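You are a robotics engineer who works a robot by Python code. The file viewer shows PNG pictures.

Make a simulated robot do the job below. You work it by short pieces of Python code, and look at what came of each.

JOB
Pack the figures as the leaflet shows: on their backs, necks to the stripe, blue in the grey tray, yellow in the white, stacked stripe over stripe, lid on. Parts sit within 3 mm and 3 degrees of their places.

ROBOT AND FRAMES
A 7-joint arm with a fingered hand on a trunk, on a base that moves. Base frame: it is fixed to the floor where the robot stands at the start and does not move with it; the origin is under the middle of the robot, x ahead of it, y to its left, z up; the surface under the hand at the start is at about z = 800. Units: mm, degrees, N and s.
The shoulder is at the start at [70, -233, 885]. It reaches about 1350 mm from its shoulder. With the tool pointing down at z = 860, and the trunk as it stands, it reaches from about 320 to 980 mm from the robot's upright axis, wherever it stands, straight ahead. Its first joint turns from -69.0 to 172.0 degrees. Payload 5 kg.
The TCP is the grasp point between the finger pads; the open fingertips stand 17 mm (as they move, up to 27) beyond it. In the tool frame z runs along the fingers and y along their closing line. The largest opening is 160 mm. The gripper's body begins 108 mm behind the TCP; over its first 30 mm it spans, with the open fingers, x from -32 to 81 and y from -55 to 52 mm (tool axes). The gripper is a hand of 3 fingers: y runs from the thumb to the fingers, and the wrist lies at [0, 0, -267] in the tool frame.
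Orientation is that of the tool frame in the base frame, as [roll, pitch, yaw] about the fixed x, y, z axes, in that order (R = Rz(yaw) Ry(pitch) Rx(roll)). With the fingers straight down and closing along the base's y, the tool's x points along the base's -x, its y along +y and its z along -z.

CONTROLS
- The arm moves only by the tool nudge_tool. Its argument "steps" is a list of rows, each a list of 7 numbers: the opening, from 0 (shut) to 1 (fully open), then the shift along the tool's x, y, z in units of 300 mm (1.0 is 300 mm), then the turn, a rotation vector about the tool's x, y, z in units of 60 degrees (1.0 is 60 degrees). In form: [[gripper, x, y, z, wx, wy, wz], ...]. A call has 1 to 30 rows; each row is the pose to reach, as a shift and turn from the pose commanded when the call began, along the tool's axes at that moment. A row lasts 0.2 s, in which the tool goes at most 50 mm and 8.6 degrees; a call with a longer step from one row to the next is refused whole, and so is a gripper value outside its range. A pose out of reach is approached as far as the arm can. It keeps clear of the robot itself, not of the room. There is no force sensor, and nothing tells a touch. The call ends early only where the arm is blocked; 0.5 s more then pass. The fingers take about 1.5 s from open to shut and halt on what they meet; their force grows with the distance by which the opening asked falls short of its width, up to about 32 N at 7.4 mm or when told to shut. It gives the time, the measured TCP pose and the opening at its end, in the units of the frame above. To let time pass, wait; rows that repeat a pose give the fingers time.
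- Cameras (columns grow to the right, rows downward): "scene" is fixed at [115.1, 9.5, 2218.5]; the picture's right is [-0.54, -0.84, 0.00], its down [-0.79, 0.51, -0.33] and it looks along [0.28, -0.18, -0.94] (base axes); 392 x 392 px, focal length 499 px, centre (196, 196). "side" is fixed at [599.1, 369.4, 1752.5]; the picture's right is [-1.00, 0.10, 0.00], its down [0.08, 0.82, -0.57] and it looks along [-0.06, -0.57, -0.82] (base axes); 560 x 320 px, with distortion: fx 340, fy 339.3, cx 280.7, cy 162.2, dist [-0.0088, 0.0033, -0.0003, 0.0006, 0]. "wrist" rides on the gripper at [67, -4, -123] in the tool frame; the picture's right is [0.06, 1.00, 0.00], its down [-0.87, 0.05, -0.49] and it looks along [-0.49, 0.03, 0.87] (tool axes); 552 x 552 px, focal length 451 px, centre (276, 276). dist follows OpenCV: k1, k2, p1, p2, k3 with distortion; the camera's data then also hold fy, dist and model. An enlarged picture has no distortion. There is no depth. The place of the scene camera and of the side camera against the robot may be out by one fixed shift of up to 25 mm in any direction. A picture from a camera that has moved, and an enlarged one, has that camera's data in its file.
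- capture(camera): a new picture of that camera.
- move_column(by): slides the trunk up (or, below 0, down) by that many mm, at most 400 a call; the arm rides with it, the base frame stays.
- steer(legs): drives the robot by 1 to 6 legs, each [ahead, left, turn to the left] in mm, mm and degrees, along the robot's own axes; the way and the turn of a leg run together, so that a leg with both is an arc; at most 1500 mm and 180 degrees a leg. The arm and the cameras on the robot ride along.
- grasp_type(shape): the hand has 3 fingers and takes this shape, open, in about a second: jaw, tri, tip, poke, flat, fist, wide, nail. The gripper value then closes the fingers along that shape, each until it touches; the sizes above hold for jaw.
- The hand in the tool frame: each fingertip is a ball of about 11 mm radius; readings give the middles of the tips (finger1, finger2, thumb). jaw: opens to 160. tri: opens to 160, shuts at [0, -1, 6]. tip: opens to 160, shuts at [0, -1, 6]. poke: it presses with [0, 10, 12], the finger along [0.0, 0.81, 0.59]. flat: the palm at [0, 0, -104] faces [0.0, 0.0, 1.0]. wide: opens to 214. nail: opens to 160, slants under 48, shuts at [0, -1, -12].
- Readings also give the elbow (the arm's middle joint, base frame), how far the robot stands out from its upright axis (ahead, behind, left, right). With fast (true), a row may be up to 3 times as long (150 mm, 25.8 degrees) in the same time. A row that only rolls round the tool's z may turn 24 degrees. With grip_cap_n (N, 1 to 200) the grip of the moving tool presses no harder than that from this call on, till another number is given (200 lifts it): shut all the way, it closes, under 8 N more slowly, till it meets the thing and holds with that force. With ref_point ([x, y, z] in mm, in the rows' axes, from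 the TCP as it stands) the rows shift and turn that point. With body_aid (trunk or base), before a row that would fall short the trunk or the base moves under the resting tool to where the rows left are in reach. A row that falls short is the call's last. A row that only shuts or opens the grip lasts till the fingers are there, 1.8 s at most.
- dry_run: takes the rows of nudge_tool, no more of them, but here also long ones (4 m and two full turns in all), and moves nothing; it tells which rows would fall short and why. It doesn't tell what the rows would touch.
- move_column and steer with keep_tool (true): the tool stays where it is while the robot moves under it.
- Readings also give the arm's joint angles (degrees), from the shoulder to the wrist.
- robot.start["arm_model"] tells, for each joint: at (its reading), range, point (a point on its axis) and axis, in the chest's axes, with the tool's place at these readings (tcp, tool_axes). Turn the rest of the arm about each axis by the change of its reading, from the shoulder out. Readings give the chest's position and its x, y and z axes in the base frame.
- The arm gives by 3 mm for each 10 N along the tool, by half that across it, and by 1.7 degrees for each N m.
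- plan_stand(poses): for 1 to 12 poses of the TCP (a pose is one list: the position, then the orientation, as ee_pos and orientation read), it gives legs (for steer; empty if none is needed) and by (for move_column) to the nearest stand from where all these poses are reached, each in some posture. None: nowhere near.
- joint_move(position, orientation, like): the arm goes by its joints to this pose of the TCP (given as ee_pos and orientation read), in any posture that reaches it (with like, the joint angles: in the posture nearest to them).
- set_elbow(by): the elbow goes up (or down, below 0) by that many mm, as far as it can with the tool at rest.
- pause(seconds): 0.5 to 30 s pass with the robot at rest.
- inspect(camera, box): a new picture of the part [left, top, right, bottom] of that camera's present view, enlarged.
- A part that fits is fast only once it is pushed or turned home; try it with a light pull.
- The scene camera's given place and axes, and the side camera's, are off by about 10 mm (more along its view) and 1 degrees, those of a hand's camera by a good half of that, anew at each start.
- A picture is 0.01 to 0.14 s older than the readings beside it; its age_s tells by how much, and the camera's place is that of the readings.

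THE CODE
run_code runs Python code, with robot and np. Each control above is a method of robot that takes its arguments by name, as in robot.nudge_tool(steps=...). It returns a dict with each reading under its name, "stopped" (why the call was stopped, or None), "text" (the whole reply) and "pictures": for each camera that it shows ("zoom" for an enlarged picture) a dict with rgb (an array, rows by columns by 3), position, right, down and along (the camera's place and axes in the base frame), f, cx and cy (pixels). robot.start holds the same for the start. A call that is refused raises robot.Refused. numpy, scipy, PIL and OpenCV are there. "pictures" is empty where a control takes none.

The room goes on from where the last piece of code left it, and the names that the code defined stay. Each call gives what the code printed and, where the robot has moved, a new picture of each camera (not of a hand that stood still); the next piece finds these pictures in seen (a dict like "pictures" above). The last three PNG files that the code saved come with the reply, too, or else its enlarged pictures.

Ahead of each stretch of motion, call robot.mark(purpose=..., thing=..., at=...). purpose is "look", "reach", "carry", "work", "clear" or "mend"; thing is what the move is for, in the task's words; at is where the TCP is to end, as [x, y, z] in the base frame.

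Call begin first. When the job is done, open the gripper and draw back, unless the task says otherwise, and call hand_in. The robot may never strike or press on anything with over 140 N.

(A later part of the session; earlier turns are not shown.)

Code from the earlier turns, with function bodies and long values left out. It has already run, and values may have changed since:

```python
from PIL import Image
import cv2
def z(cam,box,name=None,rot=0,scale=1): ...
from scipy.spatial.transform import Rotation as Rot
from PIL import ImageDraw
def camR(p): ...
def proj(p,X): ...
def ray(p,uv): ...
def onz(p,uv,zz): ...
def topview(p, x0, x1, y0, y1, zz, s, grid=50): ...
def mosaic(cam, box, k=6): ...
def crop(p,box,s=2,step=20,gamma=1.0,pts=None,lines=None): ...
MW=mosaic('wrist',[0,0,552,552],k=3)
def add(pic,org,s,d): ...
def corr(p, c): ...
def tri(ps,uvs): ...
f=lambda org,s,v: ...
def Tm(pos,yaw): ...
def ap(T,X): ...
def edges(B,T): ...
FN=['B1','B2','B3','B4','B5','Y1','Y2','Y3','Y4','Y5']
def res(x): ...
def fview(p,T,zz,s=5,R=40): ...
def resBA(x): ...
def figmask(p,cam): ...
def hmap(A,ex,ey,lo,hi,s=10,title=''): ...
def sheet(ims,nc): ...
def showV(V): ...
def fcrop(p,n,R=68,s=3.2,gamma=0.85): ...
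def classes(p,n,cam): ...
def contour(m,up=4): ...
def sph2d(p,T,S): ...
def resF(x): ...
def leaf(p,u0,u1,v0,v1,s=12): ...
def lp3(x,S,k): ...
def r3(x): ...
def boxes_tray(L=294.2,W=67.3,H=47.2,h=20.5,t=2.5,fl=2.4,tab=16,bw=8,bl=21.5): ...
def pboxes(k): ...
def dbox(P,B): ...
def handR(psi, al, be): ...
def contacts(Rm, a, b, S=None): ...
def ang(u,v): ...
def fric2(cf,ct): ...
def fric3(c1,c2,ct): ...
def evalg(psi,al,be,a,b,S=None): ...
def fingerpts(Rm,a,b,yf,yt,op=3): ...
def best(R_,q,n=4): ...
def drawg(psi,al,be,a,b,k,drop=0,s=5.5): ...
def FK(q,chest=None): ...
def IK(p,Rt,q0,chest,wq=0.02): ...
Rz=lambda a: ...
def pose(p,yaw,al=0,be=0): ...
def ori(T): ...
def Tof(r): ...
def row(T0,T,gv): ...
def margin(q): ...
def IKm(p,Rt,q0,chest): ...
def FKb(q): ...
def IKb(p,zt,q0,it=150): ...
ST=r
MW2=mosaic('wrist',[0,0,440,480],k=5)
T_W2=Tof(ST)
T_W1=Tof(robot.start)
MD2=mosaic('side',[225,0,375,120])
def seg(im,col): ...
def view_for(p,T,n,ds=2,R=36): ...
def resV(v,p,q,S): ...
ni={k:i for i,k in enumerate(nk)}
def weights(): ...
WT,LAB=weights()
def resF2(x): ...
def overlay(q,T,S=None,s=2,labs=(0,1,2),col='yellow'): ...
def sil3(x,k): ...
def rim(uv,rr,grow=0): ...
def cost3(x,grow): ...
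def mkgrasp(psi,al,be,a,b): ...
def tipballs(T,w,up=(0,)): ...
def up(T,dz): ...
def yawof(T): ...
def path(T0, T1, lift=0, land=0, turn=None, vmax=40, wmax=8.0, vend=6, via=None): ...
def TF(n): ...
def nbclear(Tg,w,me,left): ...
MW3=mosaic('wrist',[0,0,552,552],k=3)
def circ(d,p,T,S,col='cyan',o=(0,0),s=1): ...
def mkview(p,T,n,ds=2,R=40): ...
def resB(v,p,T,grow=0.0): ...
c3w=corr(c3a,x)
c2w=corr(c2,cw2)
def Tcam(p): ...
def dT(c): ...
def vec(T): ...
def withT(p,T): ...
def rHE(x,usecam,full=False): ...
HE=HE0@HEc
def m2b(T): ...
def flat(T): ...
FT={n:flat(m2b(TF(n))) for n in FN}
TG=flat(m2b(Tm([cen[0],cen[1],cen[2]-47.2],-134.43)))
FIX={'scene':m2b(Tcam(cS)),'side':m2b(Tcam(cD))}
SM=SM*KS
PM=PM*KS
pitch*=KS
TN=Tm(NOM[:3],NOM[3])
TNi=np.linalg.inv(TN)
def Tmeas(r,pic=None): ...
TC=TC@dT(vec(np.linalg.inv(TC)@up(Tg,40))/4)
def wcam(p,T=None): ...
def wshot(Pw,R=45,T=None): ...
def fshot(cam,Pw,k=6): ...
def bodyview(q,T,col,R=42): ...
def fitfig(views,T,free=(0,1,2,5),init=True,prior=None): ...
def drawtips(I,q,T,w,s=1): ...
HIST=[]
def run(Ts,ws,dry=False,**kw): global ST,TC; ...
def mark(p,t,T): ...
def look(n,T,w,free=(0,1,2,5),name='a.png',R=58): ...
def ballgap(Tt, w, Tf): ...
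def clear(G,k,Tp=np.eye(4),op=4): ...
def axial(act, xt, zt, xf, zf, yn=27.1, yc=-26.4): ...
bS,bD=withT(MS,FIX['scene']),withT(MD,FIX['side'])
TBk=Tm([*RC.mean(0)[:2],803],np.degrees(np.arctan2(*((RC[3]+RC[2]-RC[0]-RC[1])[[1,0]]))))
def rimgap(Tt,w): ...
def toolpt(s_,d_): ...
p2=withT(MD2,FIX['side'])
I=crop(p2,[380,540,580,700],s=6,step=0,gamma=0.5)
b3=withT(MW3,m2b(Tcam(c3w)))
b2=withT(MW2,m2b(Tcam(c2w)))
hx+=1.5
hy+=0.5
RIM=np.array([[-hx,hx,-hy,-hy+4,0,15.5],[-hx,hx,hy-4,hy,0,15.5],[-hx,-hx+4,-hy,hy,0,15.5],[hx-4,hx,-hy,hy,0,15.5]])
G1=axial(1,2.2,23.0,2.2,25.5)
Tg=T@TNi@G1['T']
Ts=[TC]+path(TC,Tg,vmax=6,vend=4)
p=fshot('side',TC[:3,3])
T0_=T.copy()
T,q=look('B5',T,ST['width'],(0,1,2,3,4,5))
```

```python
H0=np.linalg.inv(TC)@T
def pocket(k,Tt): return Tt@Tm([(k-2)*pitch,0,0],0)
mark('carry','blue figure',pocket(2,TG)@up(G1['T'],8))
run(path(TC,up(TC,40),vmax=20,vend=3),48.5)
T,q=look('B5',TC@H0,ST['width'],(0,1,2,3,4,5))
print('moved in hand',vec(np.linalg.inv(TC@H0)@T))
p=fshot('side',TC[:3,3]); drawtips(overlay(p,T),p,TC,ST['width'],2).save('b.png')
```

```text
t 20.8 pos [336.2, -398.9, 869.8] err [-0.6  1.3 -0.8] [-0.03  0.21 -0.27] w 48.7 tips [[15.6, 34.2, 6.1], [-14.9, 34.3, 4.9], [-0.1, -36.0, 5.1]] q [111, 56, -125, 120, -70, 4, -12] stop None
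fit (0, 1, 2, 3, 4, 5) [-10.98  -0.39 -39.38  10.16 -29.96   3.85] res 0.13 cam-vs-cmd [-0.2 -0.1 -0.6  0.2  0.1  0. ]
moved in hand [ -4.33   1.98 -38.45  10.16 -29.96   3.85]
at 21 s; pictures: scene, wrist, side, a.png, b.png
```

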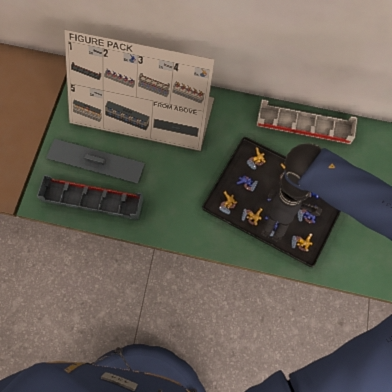

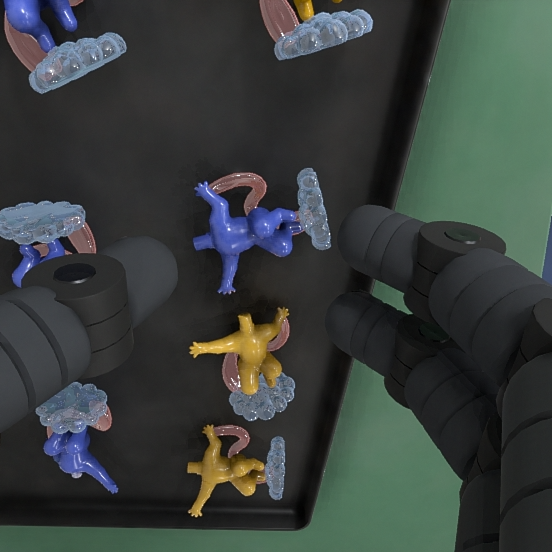

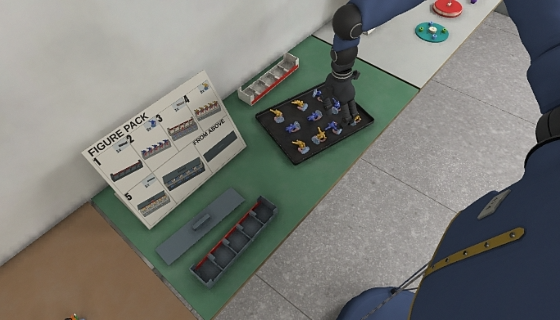

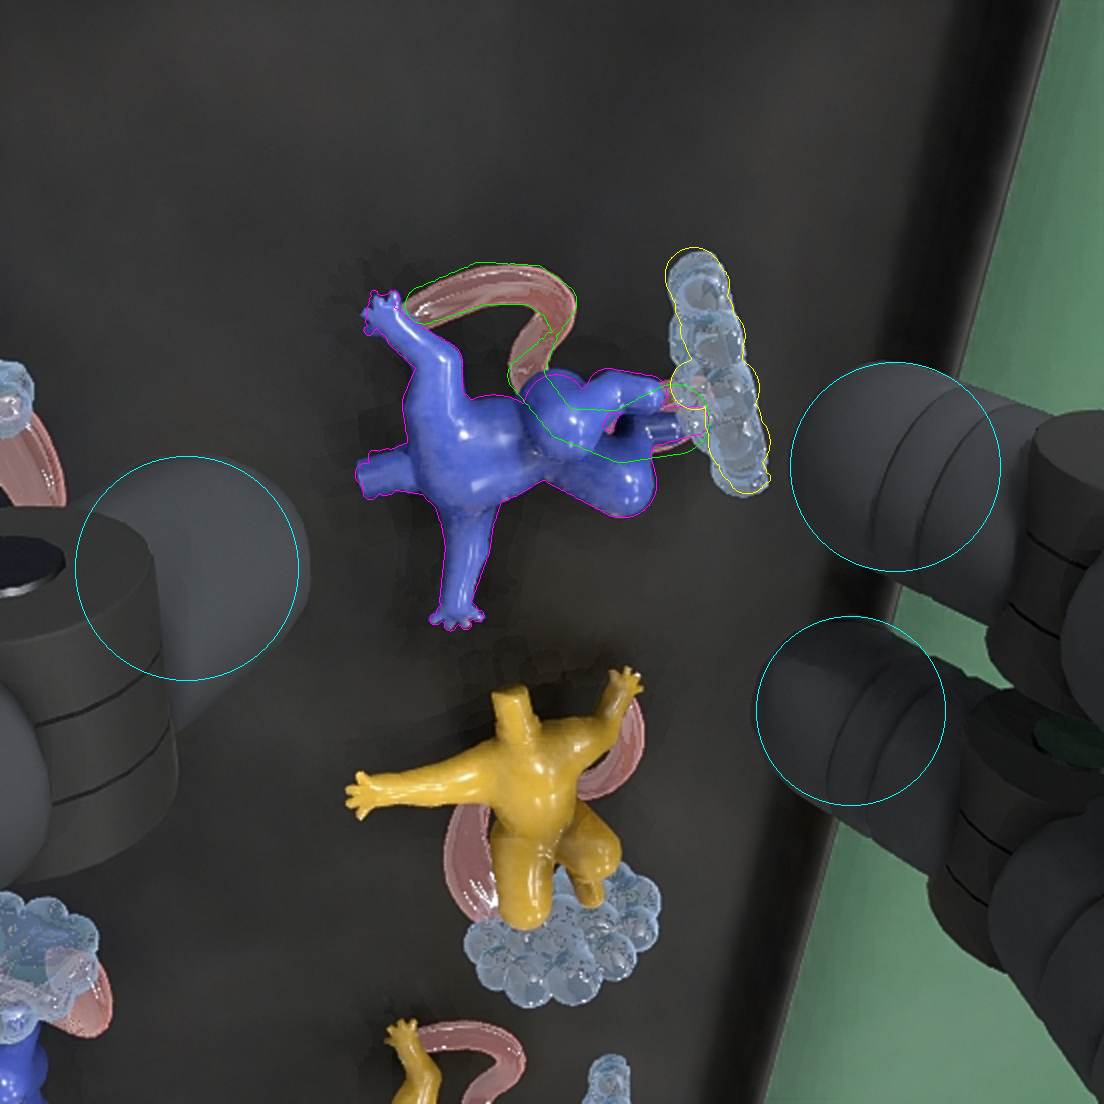

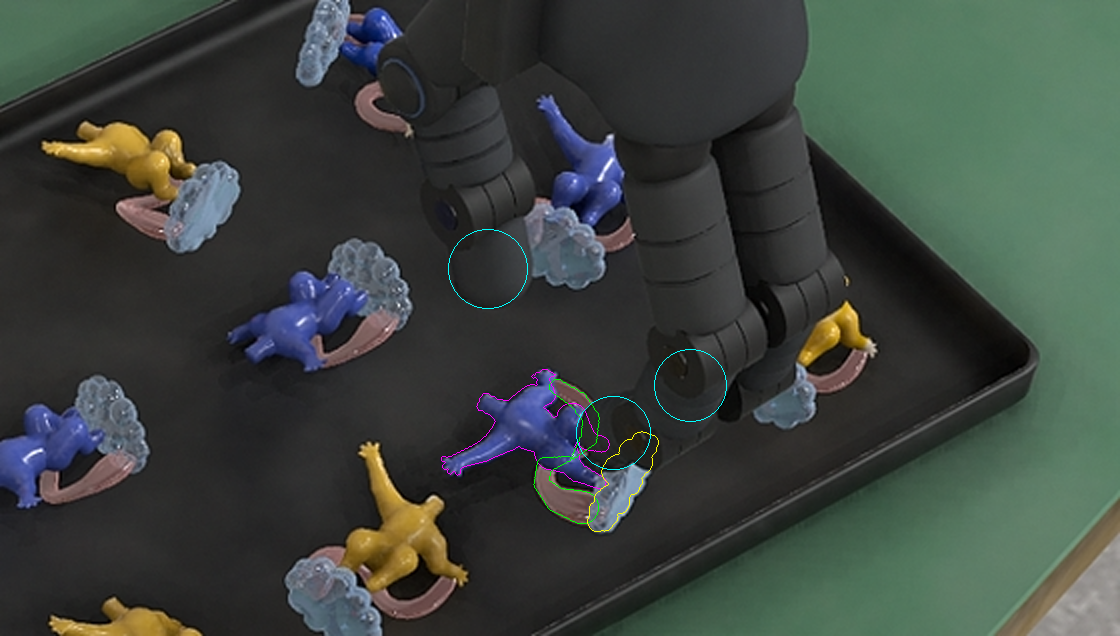

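```python
q=wshot(ap(T,[0,-2,13]),42); p=fshot('side',ap(T,[0,0,13]))
T,x,e=fitfig([bodyview(q,T,'B')],T,(0,1,2,3,4,5)); print(x,e)
T2,x,e=fitfig([bodyview(q,T,'B'),bodyview(p,T,'B')],T,(0,1,2,3,4,5)); print(x,e)
for t_ in (T,T2):
    Pw=ap(t_,SM[:,:3]); lo=Pw[:,2]-SM[:,3]; print([ (round(lo[LAB==l].min(),1),SM[LAB==l][lo[LAB==l].argmin(),:3].round(0)) for l in (0,1,2)], 'neck',ap(t_@TNi,[2.6,27,19.2]),'cloud',ap(t_@TNi,[2.6,-26.4,19.2]),Rot.from_matrix((t_@TNi)[:3,:3]).as_euler('yxz',degrees=True))
sheet([overlay(q,T2,s=2)],1).save('a.png')
G1=axial(1,2.5,19.2,2.5,19.2); G2=axial(-1,2.5,19.2,2.5,19.2)
for n in FN:
    if n!='B5': print(n,[(rimgap(FT[n]@TNi@G['T'],57).round(0),min((float(ballgap(FT[n]@TNi@G['T'],57,FT[m]).min().round(0)),m) for m in FN if m not in(n,'B5'))) for G in (G1,G2)])
for al in (0,-10,-20,-30):
  for G in (G1,G2):
    Ax=Tm([2.5,0,19.2],0); Tg=T2@TNi@Ax@dT(np.array([0,0,0,0,30+al,0]))@np.linalg.inv(Ax)@G['T']
    print(al,tipballs(Tg,57)[:,2].round(1),rimgap(Tg,57).round(1),ballgap(Tg,47,T2).round(1),min((float(ballgap(Tg,57,FT[m]).min().round(0)),m) for m in FN if m!='B5'))
```

```text
[-1.07 -0.06 -0.7  -0.27  0.41 -0.16] 0.14962263070812382
[ 0.74 -0.02  0.47 -0.21 -0.69  0.25] 0.1823544618286283
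[(np.float64(815.0), array([ 3.,  7., 13.])), (np.float64(803.2), array([-3.,  0., -2.])), (np.float64(802.6), array([  2., -26.,  -1.]))] neck [ 356.74 -414.86  822.13] cloud [ 317.27 -378.97  819.69] [ -32.1     2.62 -132.29]
[(np.float64(815.7), array([ 3.,  7., 13.])), (np.float64(804.0), array([-3.,  0., -2.])), (np.float64(803.6), array([  2., -26.,  -1.]))] neck [ 356.39 -415.01  822.76] cloud [ 316.89 -379.14  820.68] [ -32.76    2.23 -132.24]
B1 [(array([ 5., -5., 56.]), (4.0, 'B4')), (array([25.,  5., 55.]), (4.0, 'B4'))]
B2 [(array([105.,  92.,  23.]), (22.0, 'B3')), (array([ 87., 105.,  23.]), (22.0, 'B3'))]
B3 [(array([114.,  96., 117.]), (20.0, 'B2')), (array([ 84., 113., 116.]), (20.0, 'B2'))]
B4 [(array([ 97., 109.,  27.]), (20.0, 'B3')), (array([73., 96., 28.]), (22.0, 'Y5'))]
Y1 [(array([46., 20., -4.]), (14.0, 'B2')), (array([77., 47., -4.]), (14.0, 'B2'))]
Y2 [(array([75., 77., -5.]), (16.0, 'B3')), (array([61., 74., -4.]), (18.0, 'B3'))]
Y3 [(array([-2.,  3., 46.]), (8.0, 'B2')), (array([ 4., -2., 45.]), (8.0, 'B2'))]
Y4 [(array([24., 54., 44.]), (11.0, 'Y3')), (array([-4., 23., 45.]), (14.0, 'Y3'))]
Y5 [(array([18., 47.,  6.]), (33.0, 'B4')), (array([-7., 17.,  7.]), (56.0, 'B4'))]
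0 [820.1 818.9 823.3] [ 2.2 -2.5 77.9] [-2.6  2.9 -2.2] (15.0, 'B3')
0 [821.8 820.2 823.2] [18.2  2.5 77.5] [ 1.3 -2.6 -2.3] (16.0, 'B3')
-10 [820.  813.8 823.3] [ 2.2 -2.1 77.9] [-2.6  2.9 -2.2] (15.0, 'B3')
-10 [827.  820.2 823.1] [18.8  2.5 77.5] [ 1.1 -2.7 -2.3] (15.0, 'B3')
-20 [819.9 808.8 823.4] [ 2.2 -1.4 77.9] [-2.7  2.4 -2.2] (15.0, 'B3')
-20 [831.9 820.3 823.1] [19.9  2.5 77.5] [ 1.5 -2.7 -2.3] (15.0, 'B3')
-30 [819.9 804.2 823.5] [ 2.2 -0.3 77.8] [-2.7  1.6 -2.2] (15.0, 'B3')
-30 [836.5 820.4 823. ] [21.3  2.5 77.6] [ 2.8 -2.7 -2.3] (15.0, 'B3')
at 21 s; pictures: a.png
```

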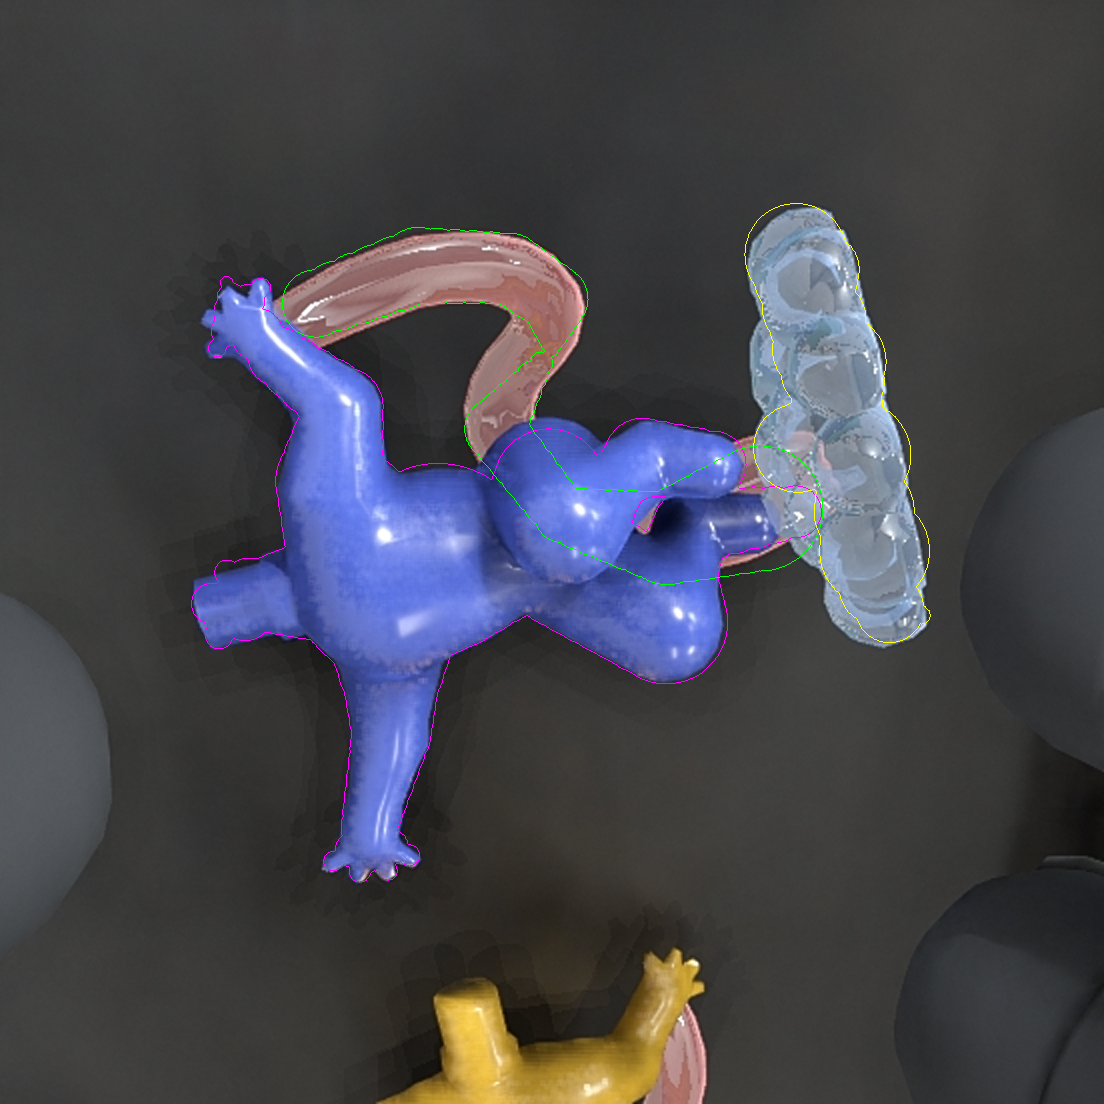

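```python
G1=axial(1,2.6,19.0,2.0,22.5); G2=axial(-1,2.6,19.0,3.3,22.5)
T=T2; FT['B5']=T; Tg=T@TNi@G2['T']; print(Tg[:3,3],ori(Tg),G2['w'],G2['par'],rimgap(Tg,58),ballgap(Tg,58,T))
Ts=path(TC,Tg,land=22,vmax=20,wmax=7)
print(np.array([np.r_[ballgap(t_,57,T),rimgap(t_,58)] for t_ in Ts]).round(0))
run(Ts,58.5,dry=True)
```

```text
[ 335.98 -400.08  831.91] [ 171.62  -32.49 -119.62] 52.09320874752923 [191.83  -3.43] [22.8   2.53 78.02] [7.16 2.16 3.08]
[[25. 24. 29. 39. 36. 92.]
 [24. 20. 26. 39. 33. 90.]
 [24. 16. 23. 39. 29. 88.]
 [24. 13. 19. 39. 26. 86.]
 [24. 10. 17. 39. 23. 84.]
 [22.  7. 12. 38. 18. 82.]
 [11.  2.  4. 28.  6. 79.]
 [ 7.  2.  3. 23.  3. 78.]]
8 rows: every row is in reach
at 21 s; pictures: scene, wrist, side
```

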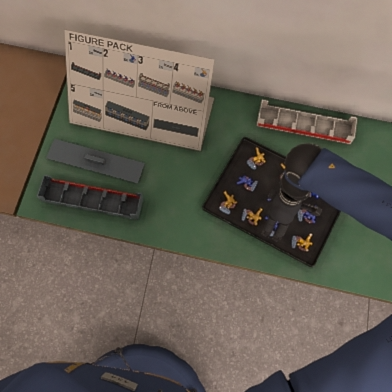

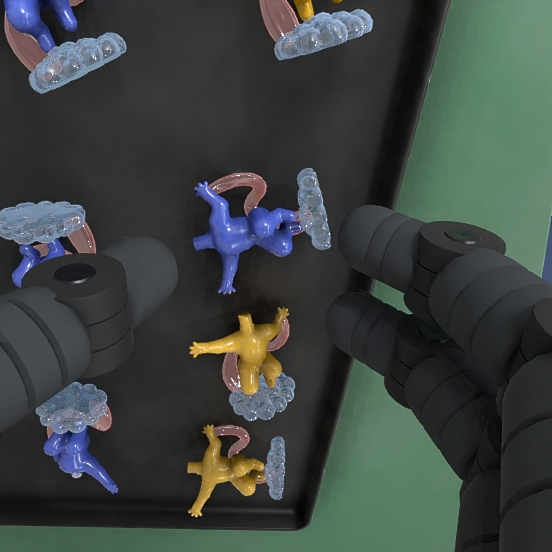

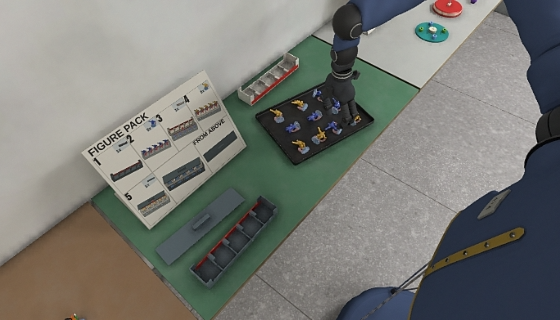

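```python
mark('mend','blue figure',Tg)
run(path(TC,up(Tg,22),vmax=20,wmax=7),58.5)
T1_,q=look('B5',T,ST['width'],(0,1,2,3,4,5))
Tg=T1_@TNi@G2['T']; print(vec(np.linalg.inv(TC)@Tg),rimgap(Tg,58))
p=fshot('side',TC[:3,3]); drawtips(overlay(p,T1_),p,TC,ST['width'],2).save('b.png')
```

```text
t 23.0 pos [335.7, -399.4, 852.8] err [-0.3  0.7 -1.1] [ 0.16  0.15 -0.25] w 58.3 tips [[15.3, 38.6, 6.1], [-15.2, 38.7, 6.8], [0.0, -40.2, 5.1]] q [112, 27, -140, 119, -80, -2, -15] stop None
fit (0, 1, 2, 3, 4, 5) [ 0.59  0.1  -0.38  0.89 -0.36 -0.78] res 0.15 cam-vs-cmd [ 0.5  2.3  1.1  0.2 -0.  -0.2]
[-11.32  -2.41  18.67   0.71   0.59   0.82] [22.27  2.38 78.34]
at 23 s; pictures: scene, wrist, side, a.png, b.png
```

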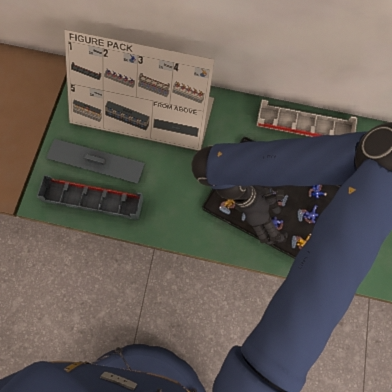

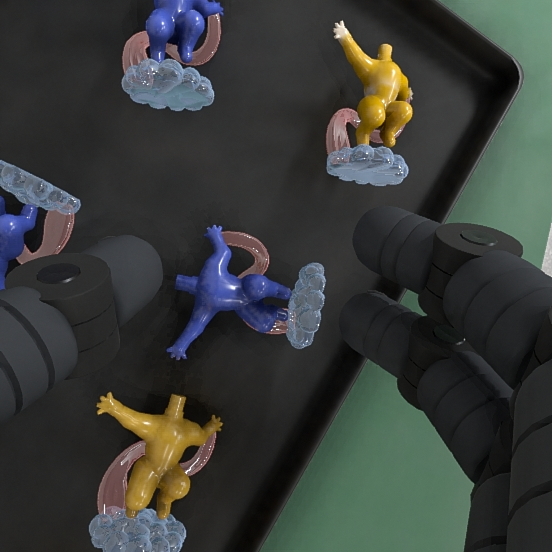

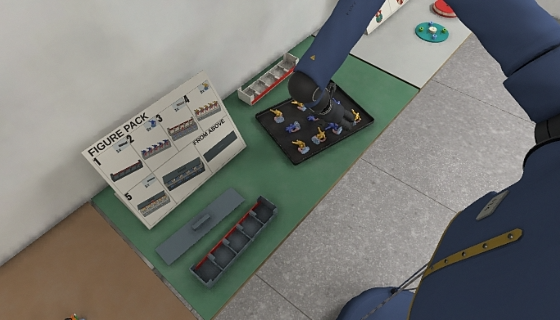

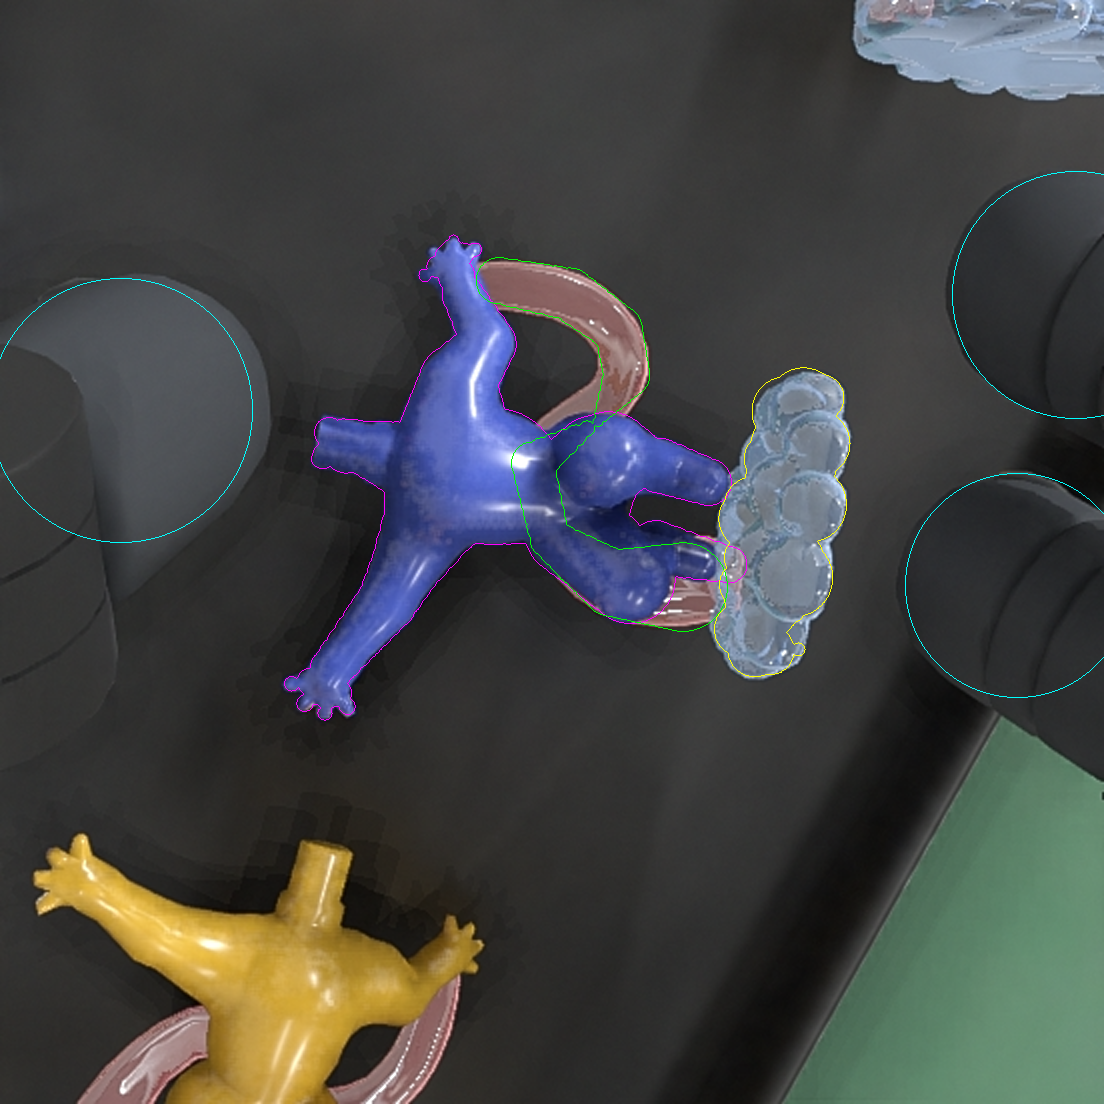

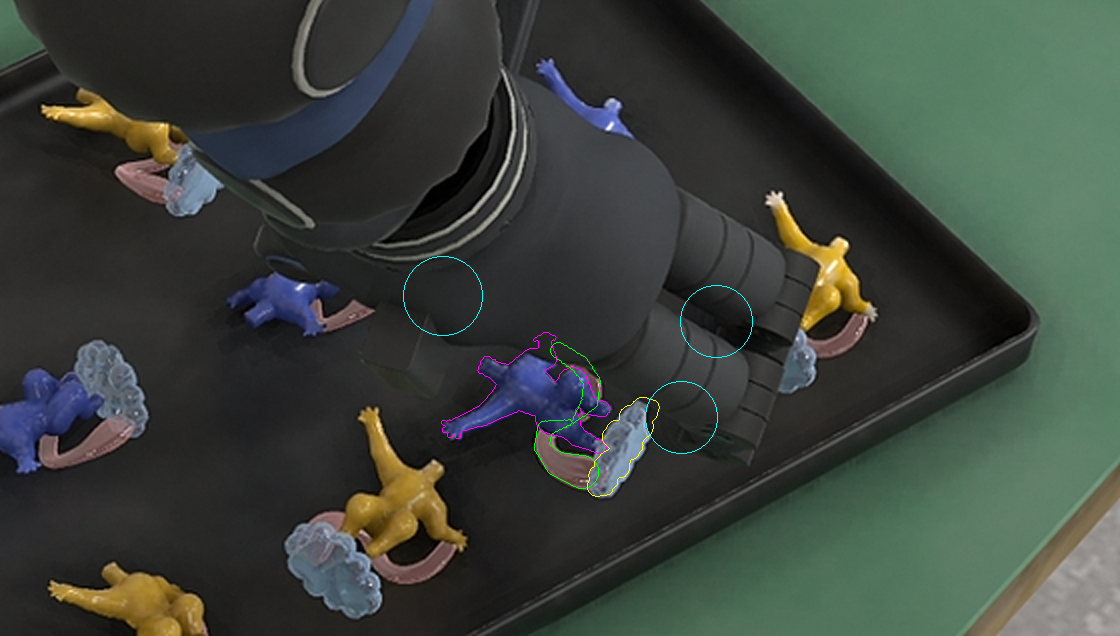

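```python
T=T@dT(vec(np.linalg.inv(T)@T1_)*0.7); Tg=T@TNi@G2['T']
run(path(TC,Tg,vmax=10,vend=4),58.5)
T,q=look('B5',T,ST['width'],(0,1,2,3,4,5))
print('grasp error in tool',vec(np.linalg.inv(TC)@T@TNi@G2['T']),'balls',ap(TN@np.linalg.inv(T),tipballs(TC,52)).ravel())
```

```text
t 24.0 pos [335.1, -399.9, 831.5] err [-0.5  0.4 -0.4] [ 0.08  0.24 -0.16] w 58.3 tips [[15.3, 38.6, 6.1], [-15.2, 38.7, 6.8], [0.0, -40.2, 5.1]] q [110, 26, -141, 118, -79, -4, -14] stop None
fit (0, 1, 2, 3, 4, 5) [-1.03  0.12 -0.98  0.83  0.84 -0.84] res 0.16 cam-vs-cmd [ 1.5  0.8  0.3  0.2 -0.1 -0.3]
grasp error in tool [-0.9  -0.28  1.08  1.06 -0.56  0.81] balls [ 34.1  -30.92  24.42   4.83 -37.5   24.16   3.08  38.82  19.41]
at 24 s; pictures: scene, wrist, side, a.png
```

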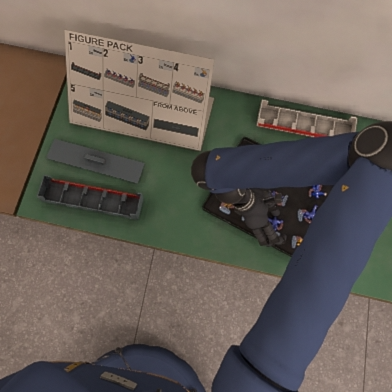

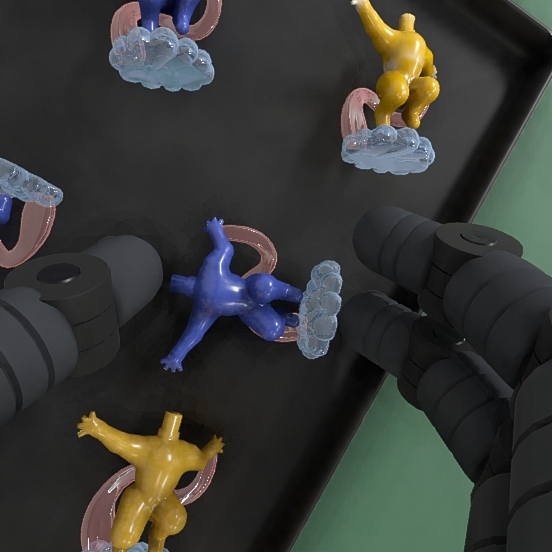

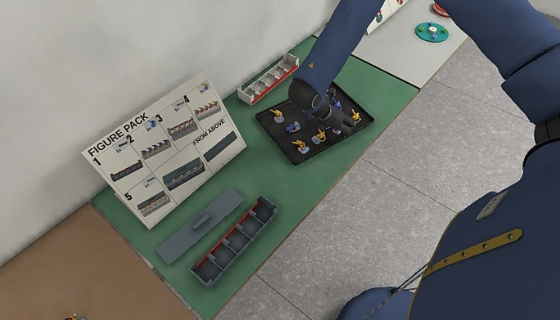

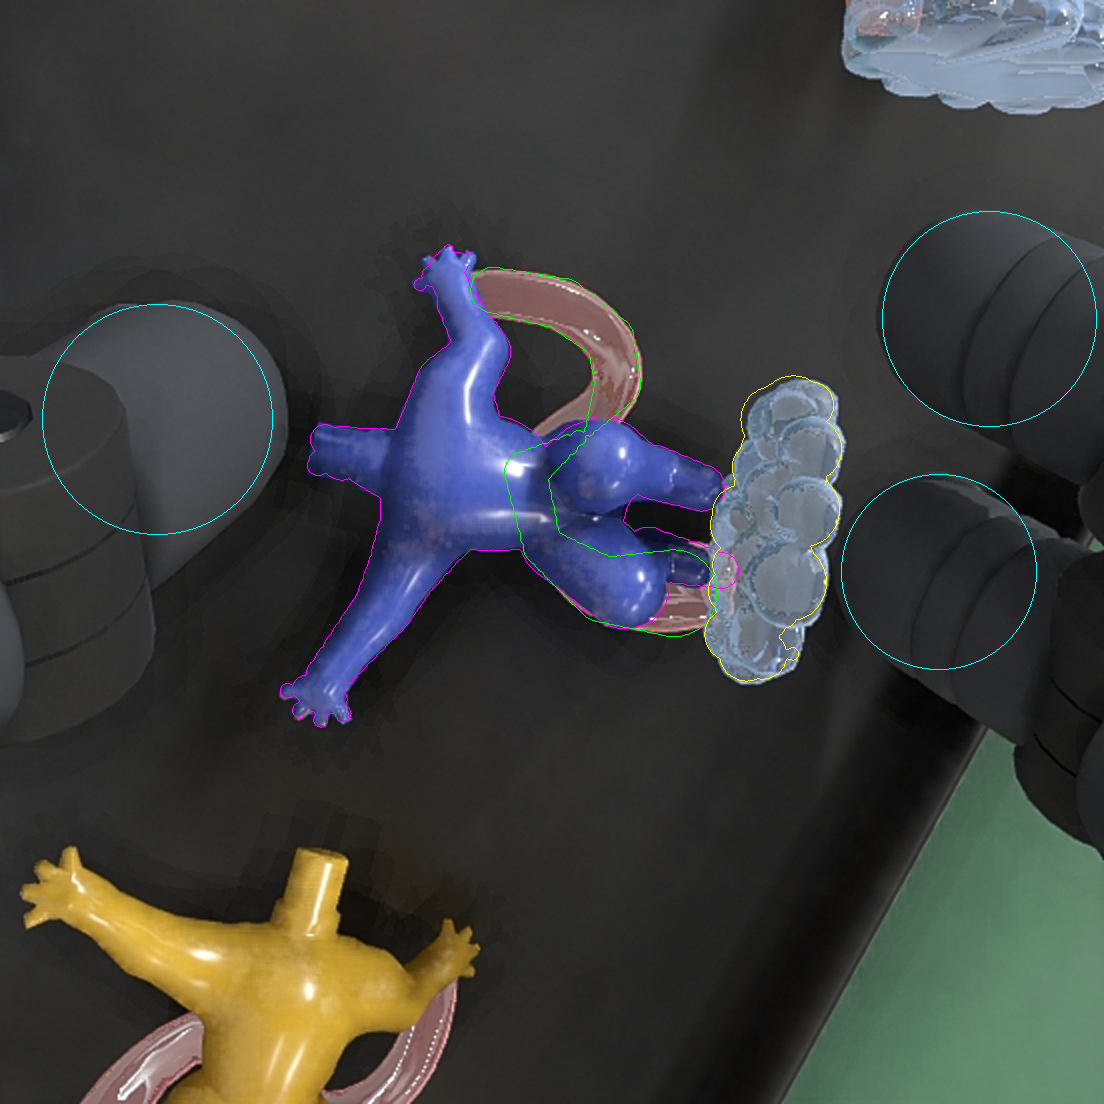

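```python
Tg=TC@dT(np.array([-0.4,0,0.4,0,0,0])); T0_=T.copy()
print(ballgap(Tg,41,T))
run([Tg,Tg,Tg],[58.5,45,45],grip_cap_n=2.5)
T,q=look('B5',T,ST['width'],(0,1,2,3,4,5))
print('moved',vec(np.linalg.inv(T0_)@T),'balls',ap(TN@np.linalg.inv(T),tipballs(TC,ST['width'])).ravel())
```

```text
[ 3.7  -5.9  -5.69]
t 25.5 pos [335.0, -398.2, 831.7] err [-0.6  2.   0.3] [ 0.08  0.24 -0.16] w 46.5 tips [[14.6, 32.2, 5.6], [-15.3, 35.8, 6.9], [0.3, -34.6, 4.9]] q [110, 26, -141, 118, -79, -4, -14] stop None
fit (0, 1, 2, 3, 4, 5) [ 0.34 -1.77 -0.21  1.35 -0.06 -1.27] res 0.17 cam-vs-cmd [ 1.1 -0.4  0.6  0.2 -0.1 -0.3]
moved [ 0.36 -1.42 -0.21  1.35 -0.06 -1.27] balls [ 33.66 -25.75  24.53   4.54 -32.98  24.55   2.39  37.84  18.59]
at 25 s; pictures: scene, wrist, side, a.png
```

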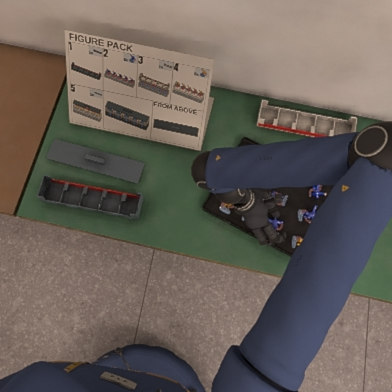

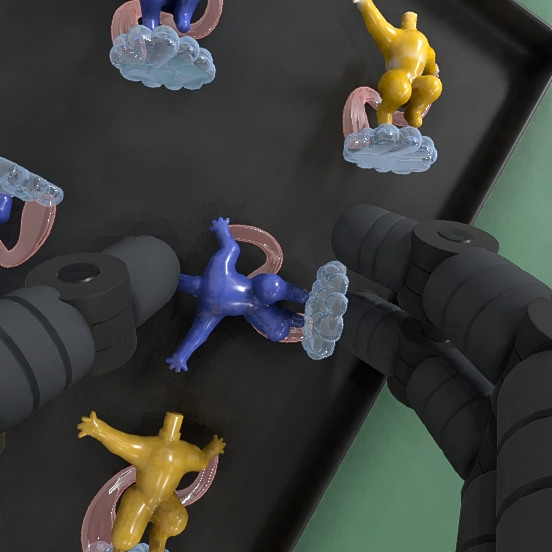

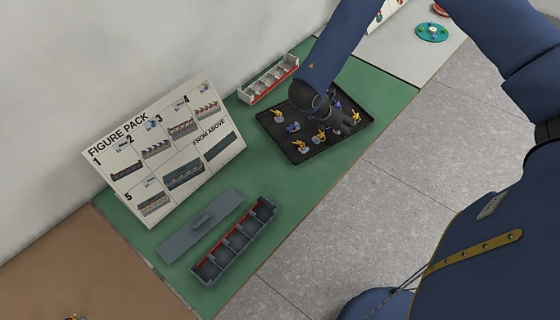

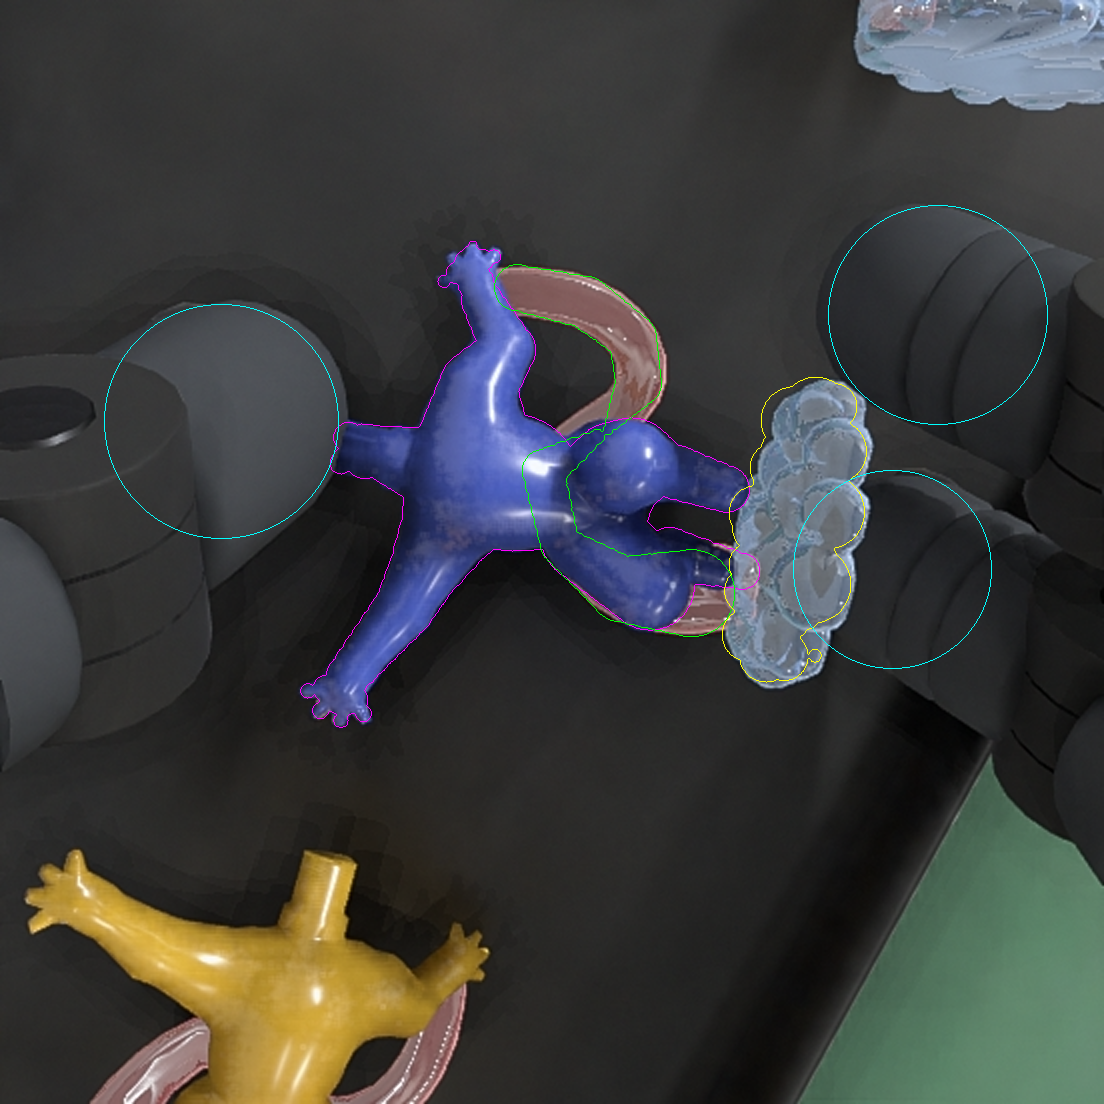

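```python
H0=np.linalg.inv(TC)@T; qa=wshot(ap(TC,[0,0,8]),55)
mark('carry','blue figure',pocket(2,TG)@up(G2['T'],12))
run([up(TC,2),up(TC,6)],45)
T,q=look('B5',TC@H0,ST['width'],(0,1,2,3,4,5))
print('moved in hand',vec(np.linalg.inv(TC@H0)@T))
qb=wshot(ap(TC,[0,0,8]),55)
Image.fromarray(np.dstack([qa['rgb'].max(2),qb['rgb'].max(2),qb['rgb'].max(2)])).resize((1104,1104)).save('b.png')
```

```text
t 26.4 pos [334.3, -399.4, 837.3] err [-1.3  0.8 -0.1] [ 0.08  0.24 -0.16] w 46.5 tips [[14.6, 32.2, 5.6], [-14.7, 36.5, 6.3], [0.3, -34.6, 4.9]] q [111, 26, -141, 119, -79, -4, -14] stop None
fit (0, 1, 2, 3, 4, 5) [-0.23  0.06 -0.41  0.54 -0.32  0.1 ] res 0.15 cam-vs-cmd [ 1.6  0.1 -1.   0.1 -0.2 -0.3]
moved in hand [-0.16  0.18 -0.42  0.54 -0.32  0.1 ]
at 26 s; pictures: scene, wrist, side, a.png, b.png
```

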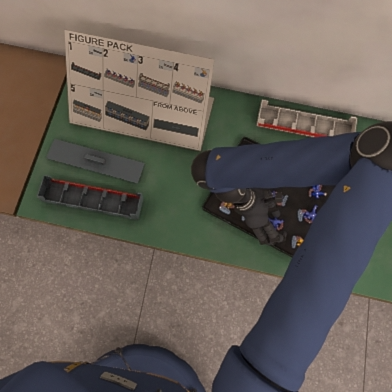

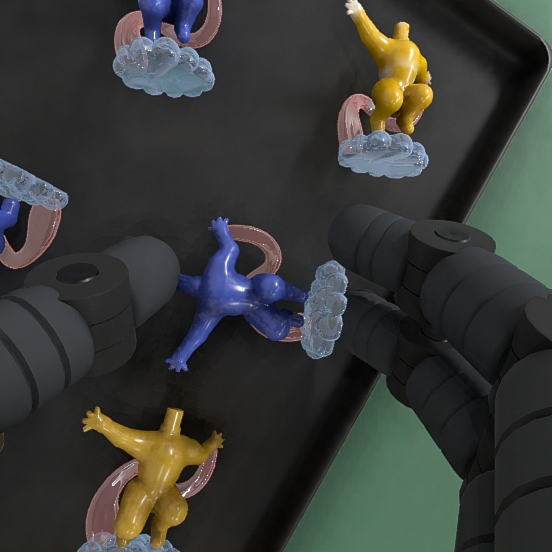

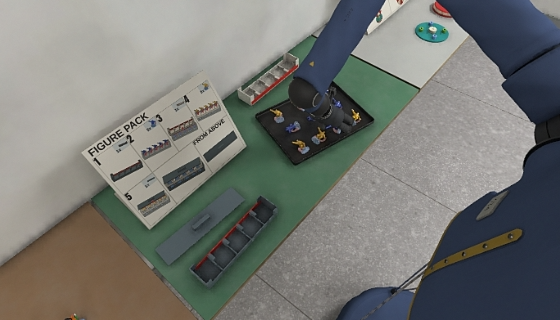

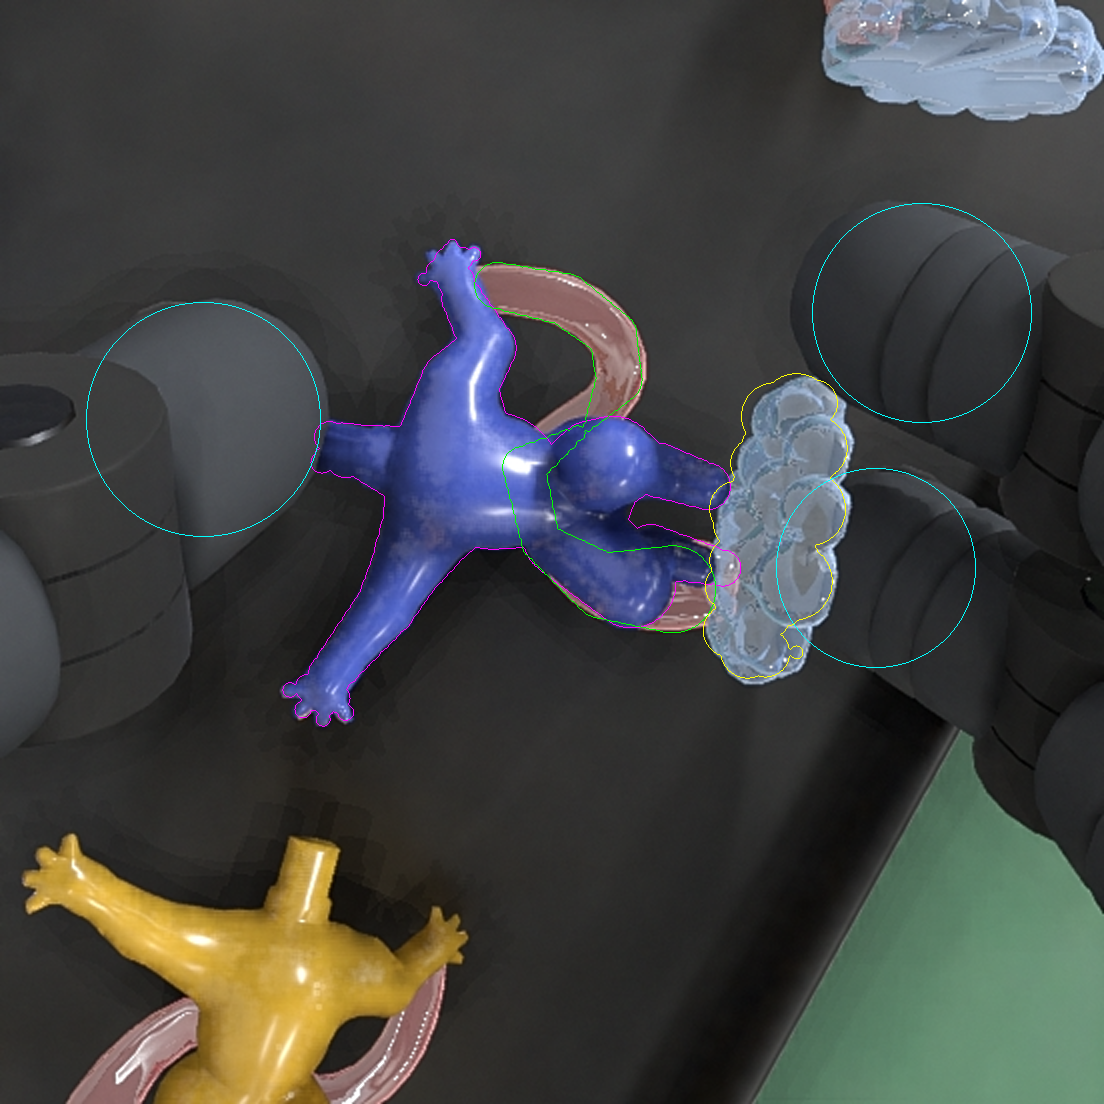

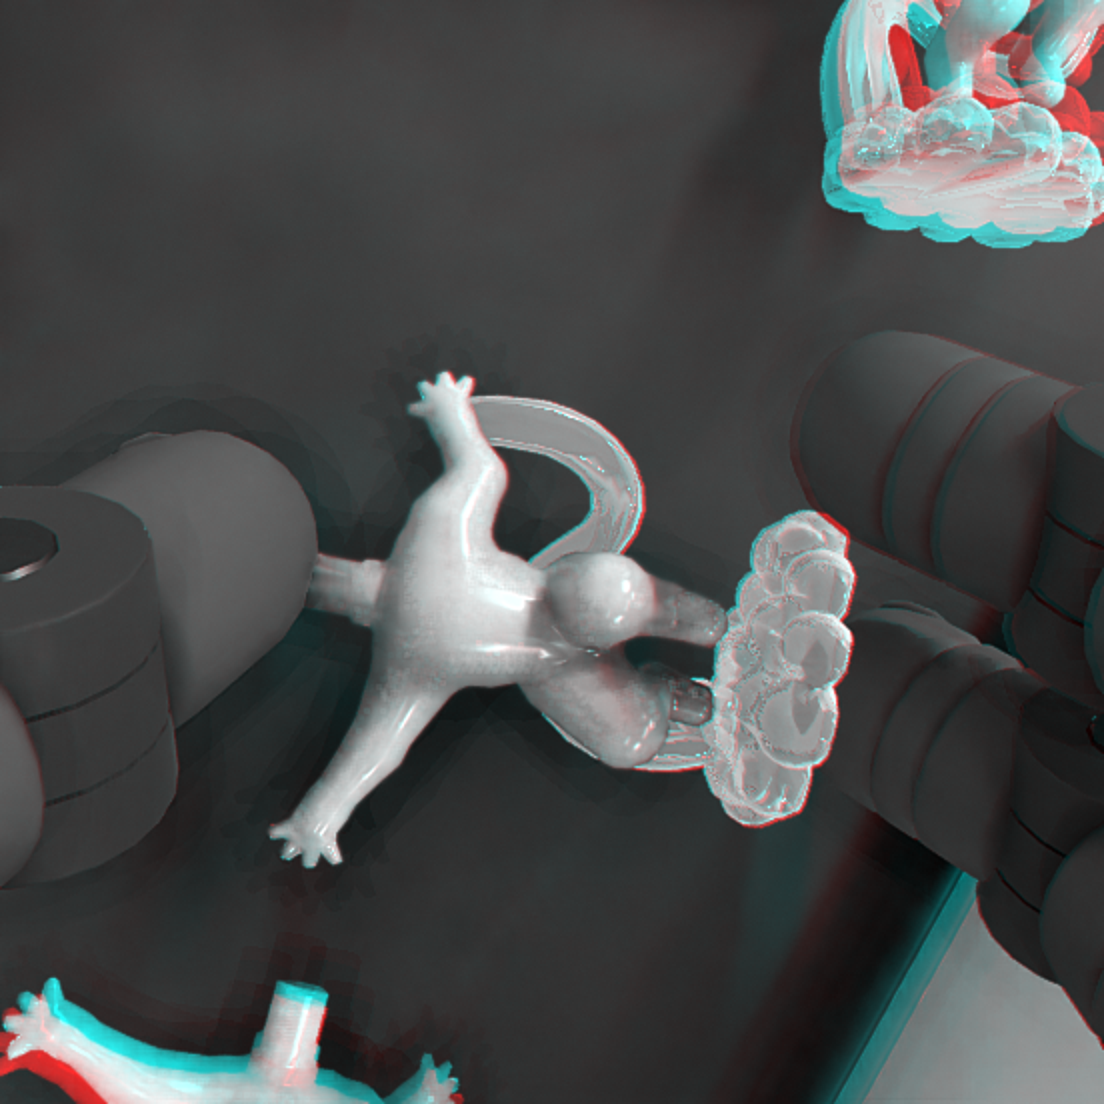

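```python
r=robot.pause(seconds=2); print(r['fingertips'],r['width'])
qc=wshot(ap(TC,[0,0,8]),55)
def flow(qa,qb,Tf):
    pts=proj(qa,ap(Tf,np.vstack([PM[[ni[k] for k in('nt','lh','sh','lk','rk')],:3],[[8,-24,22],[-4,-26,17]]]))).astype(np.float32)
    p1,st,_=cv2.calcOpticalFlowPyrLK(qa['rgb'].max(2),qb['rgb'].max(2),pts[:,None],None,winSize=(41,41),maxLevel=3)
    return ((p1[:,0]-pts)/qa['f']*150).round(2)
print(flow(qb,qc,T)); print(flow(qa,qb,T))
```

```text
[[14.4, 31.3, 5.7], [-14.7, 36.5, 6.3], [0.3, -34.6, 4.9]] 44.8
[[ 0.24 -0.17]
 [ 0.21 -0.22]
 [ 0.21 -0.11]
 [ 0.1  -0.14]
 [ 0.16 -0.14]
 [ 0.11 -0.16]
 [ 0.08 -0.17]]
[[-0.16  0.06]
 [-0.06  0.08]
 [-0.32  0.01]
 [-0.16 -0.11]
 [-0.21 -0.08]
 [-0.2  -0.19]
 [-0.25 -0.25]]
at 28 s; pictures: scene, wrist, side, 234_zoom.png
```

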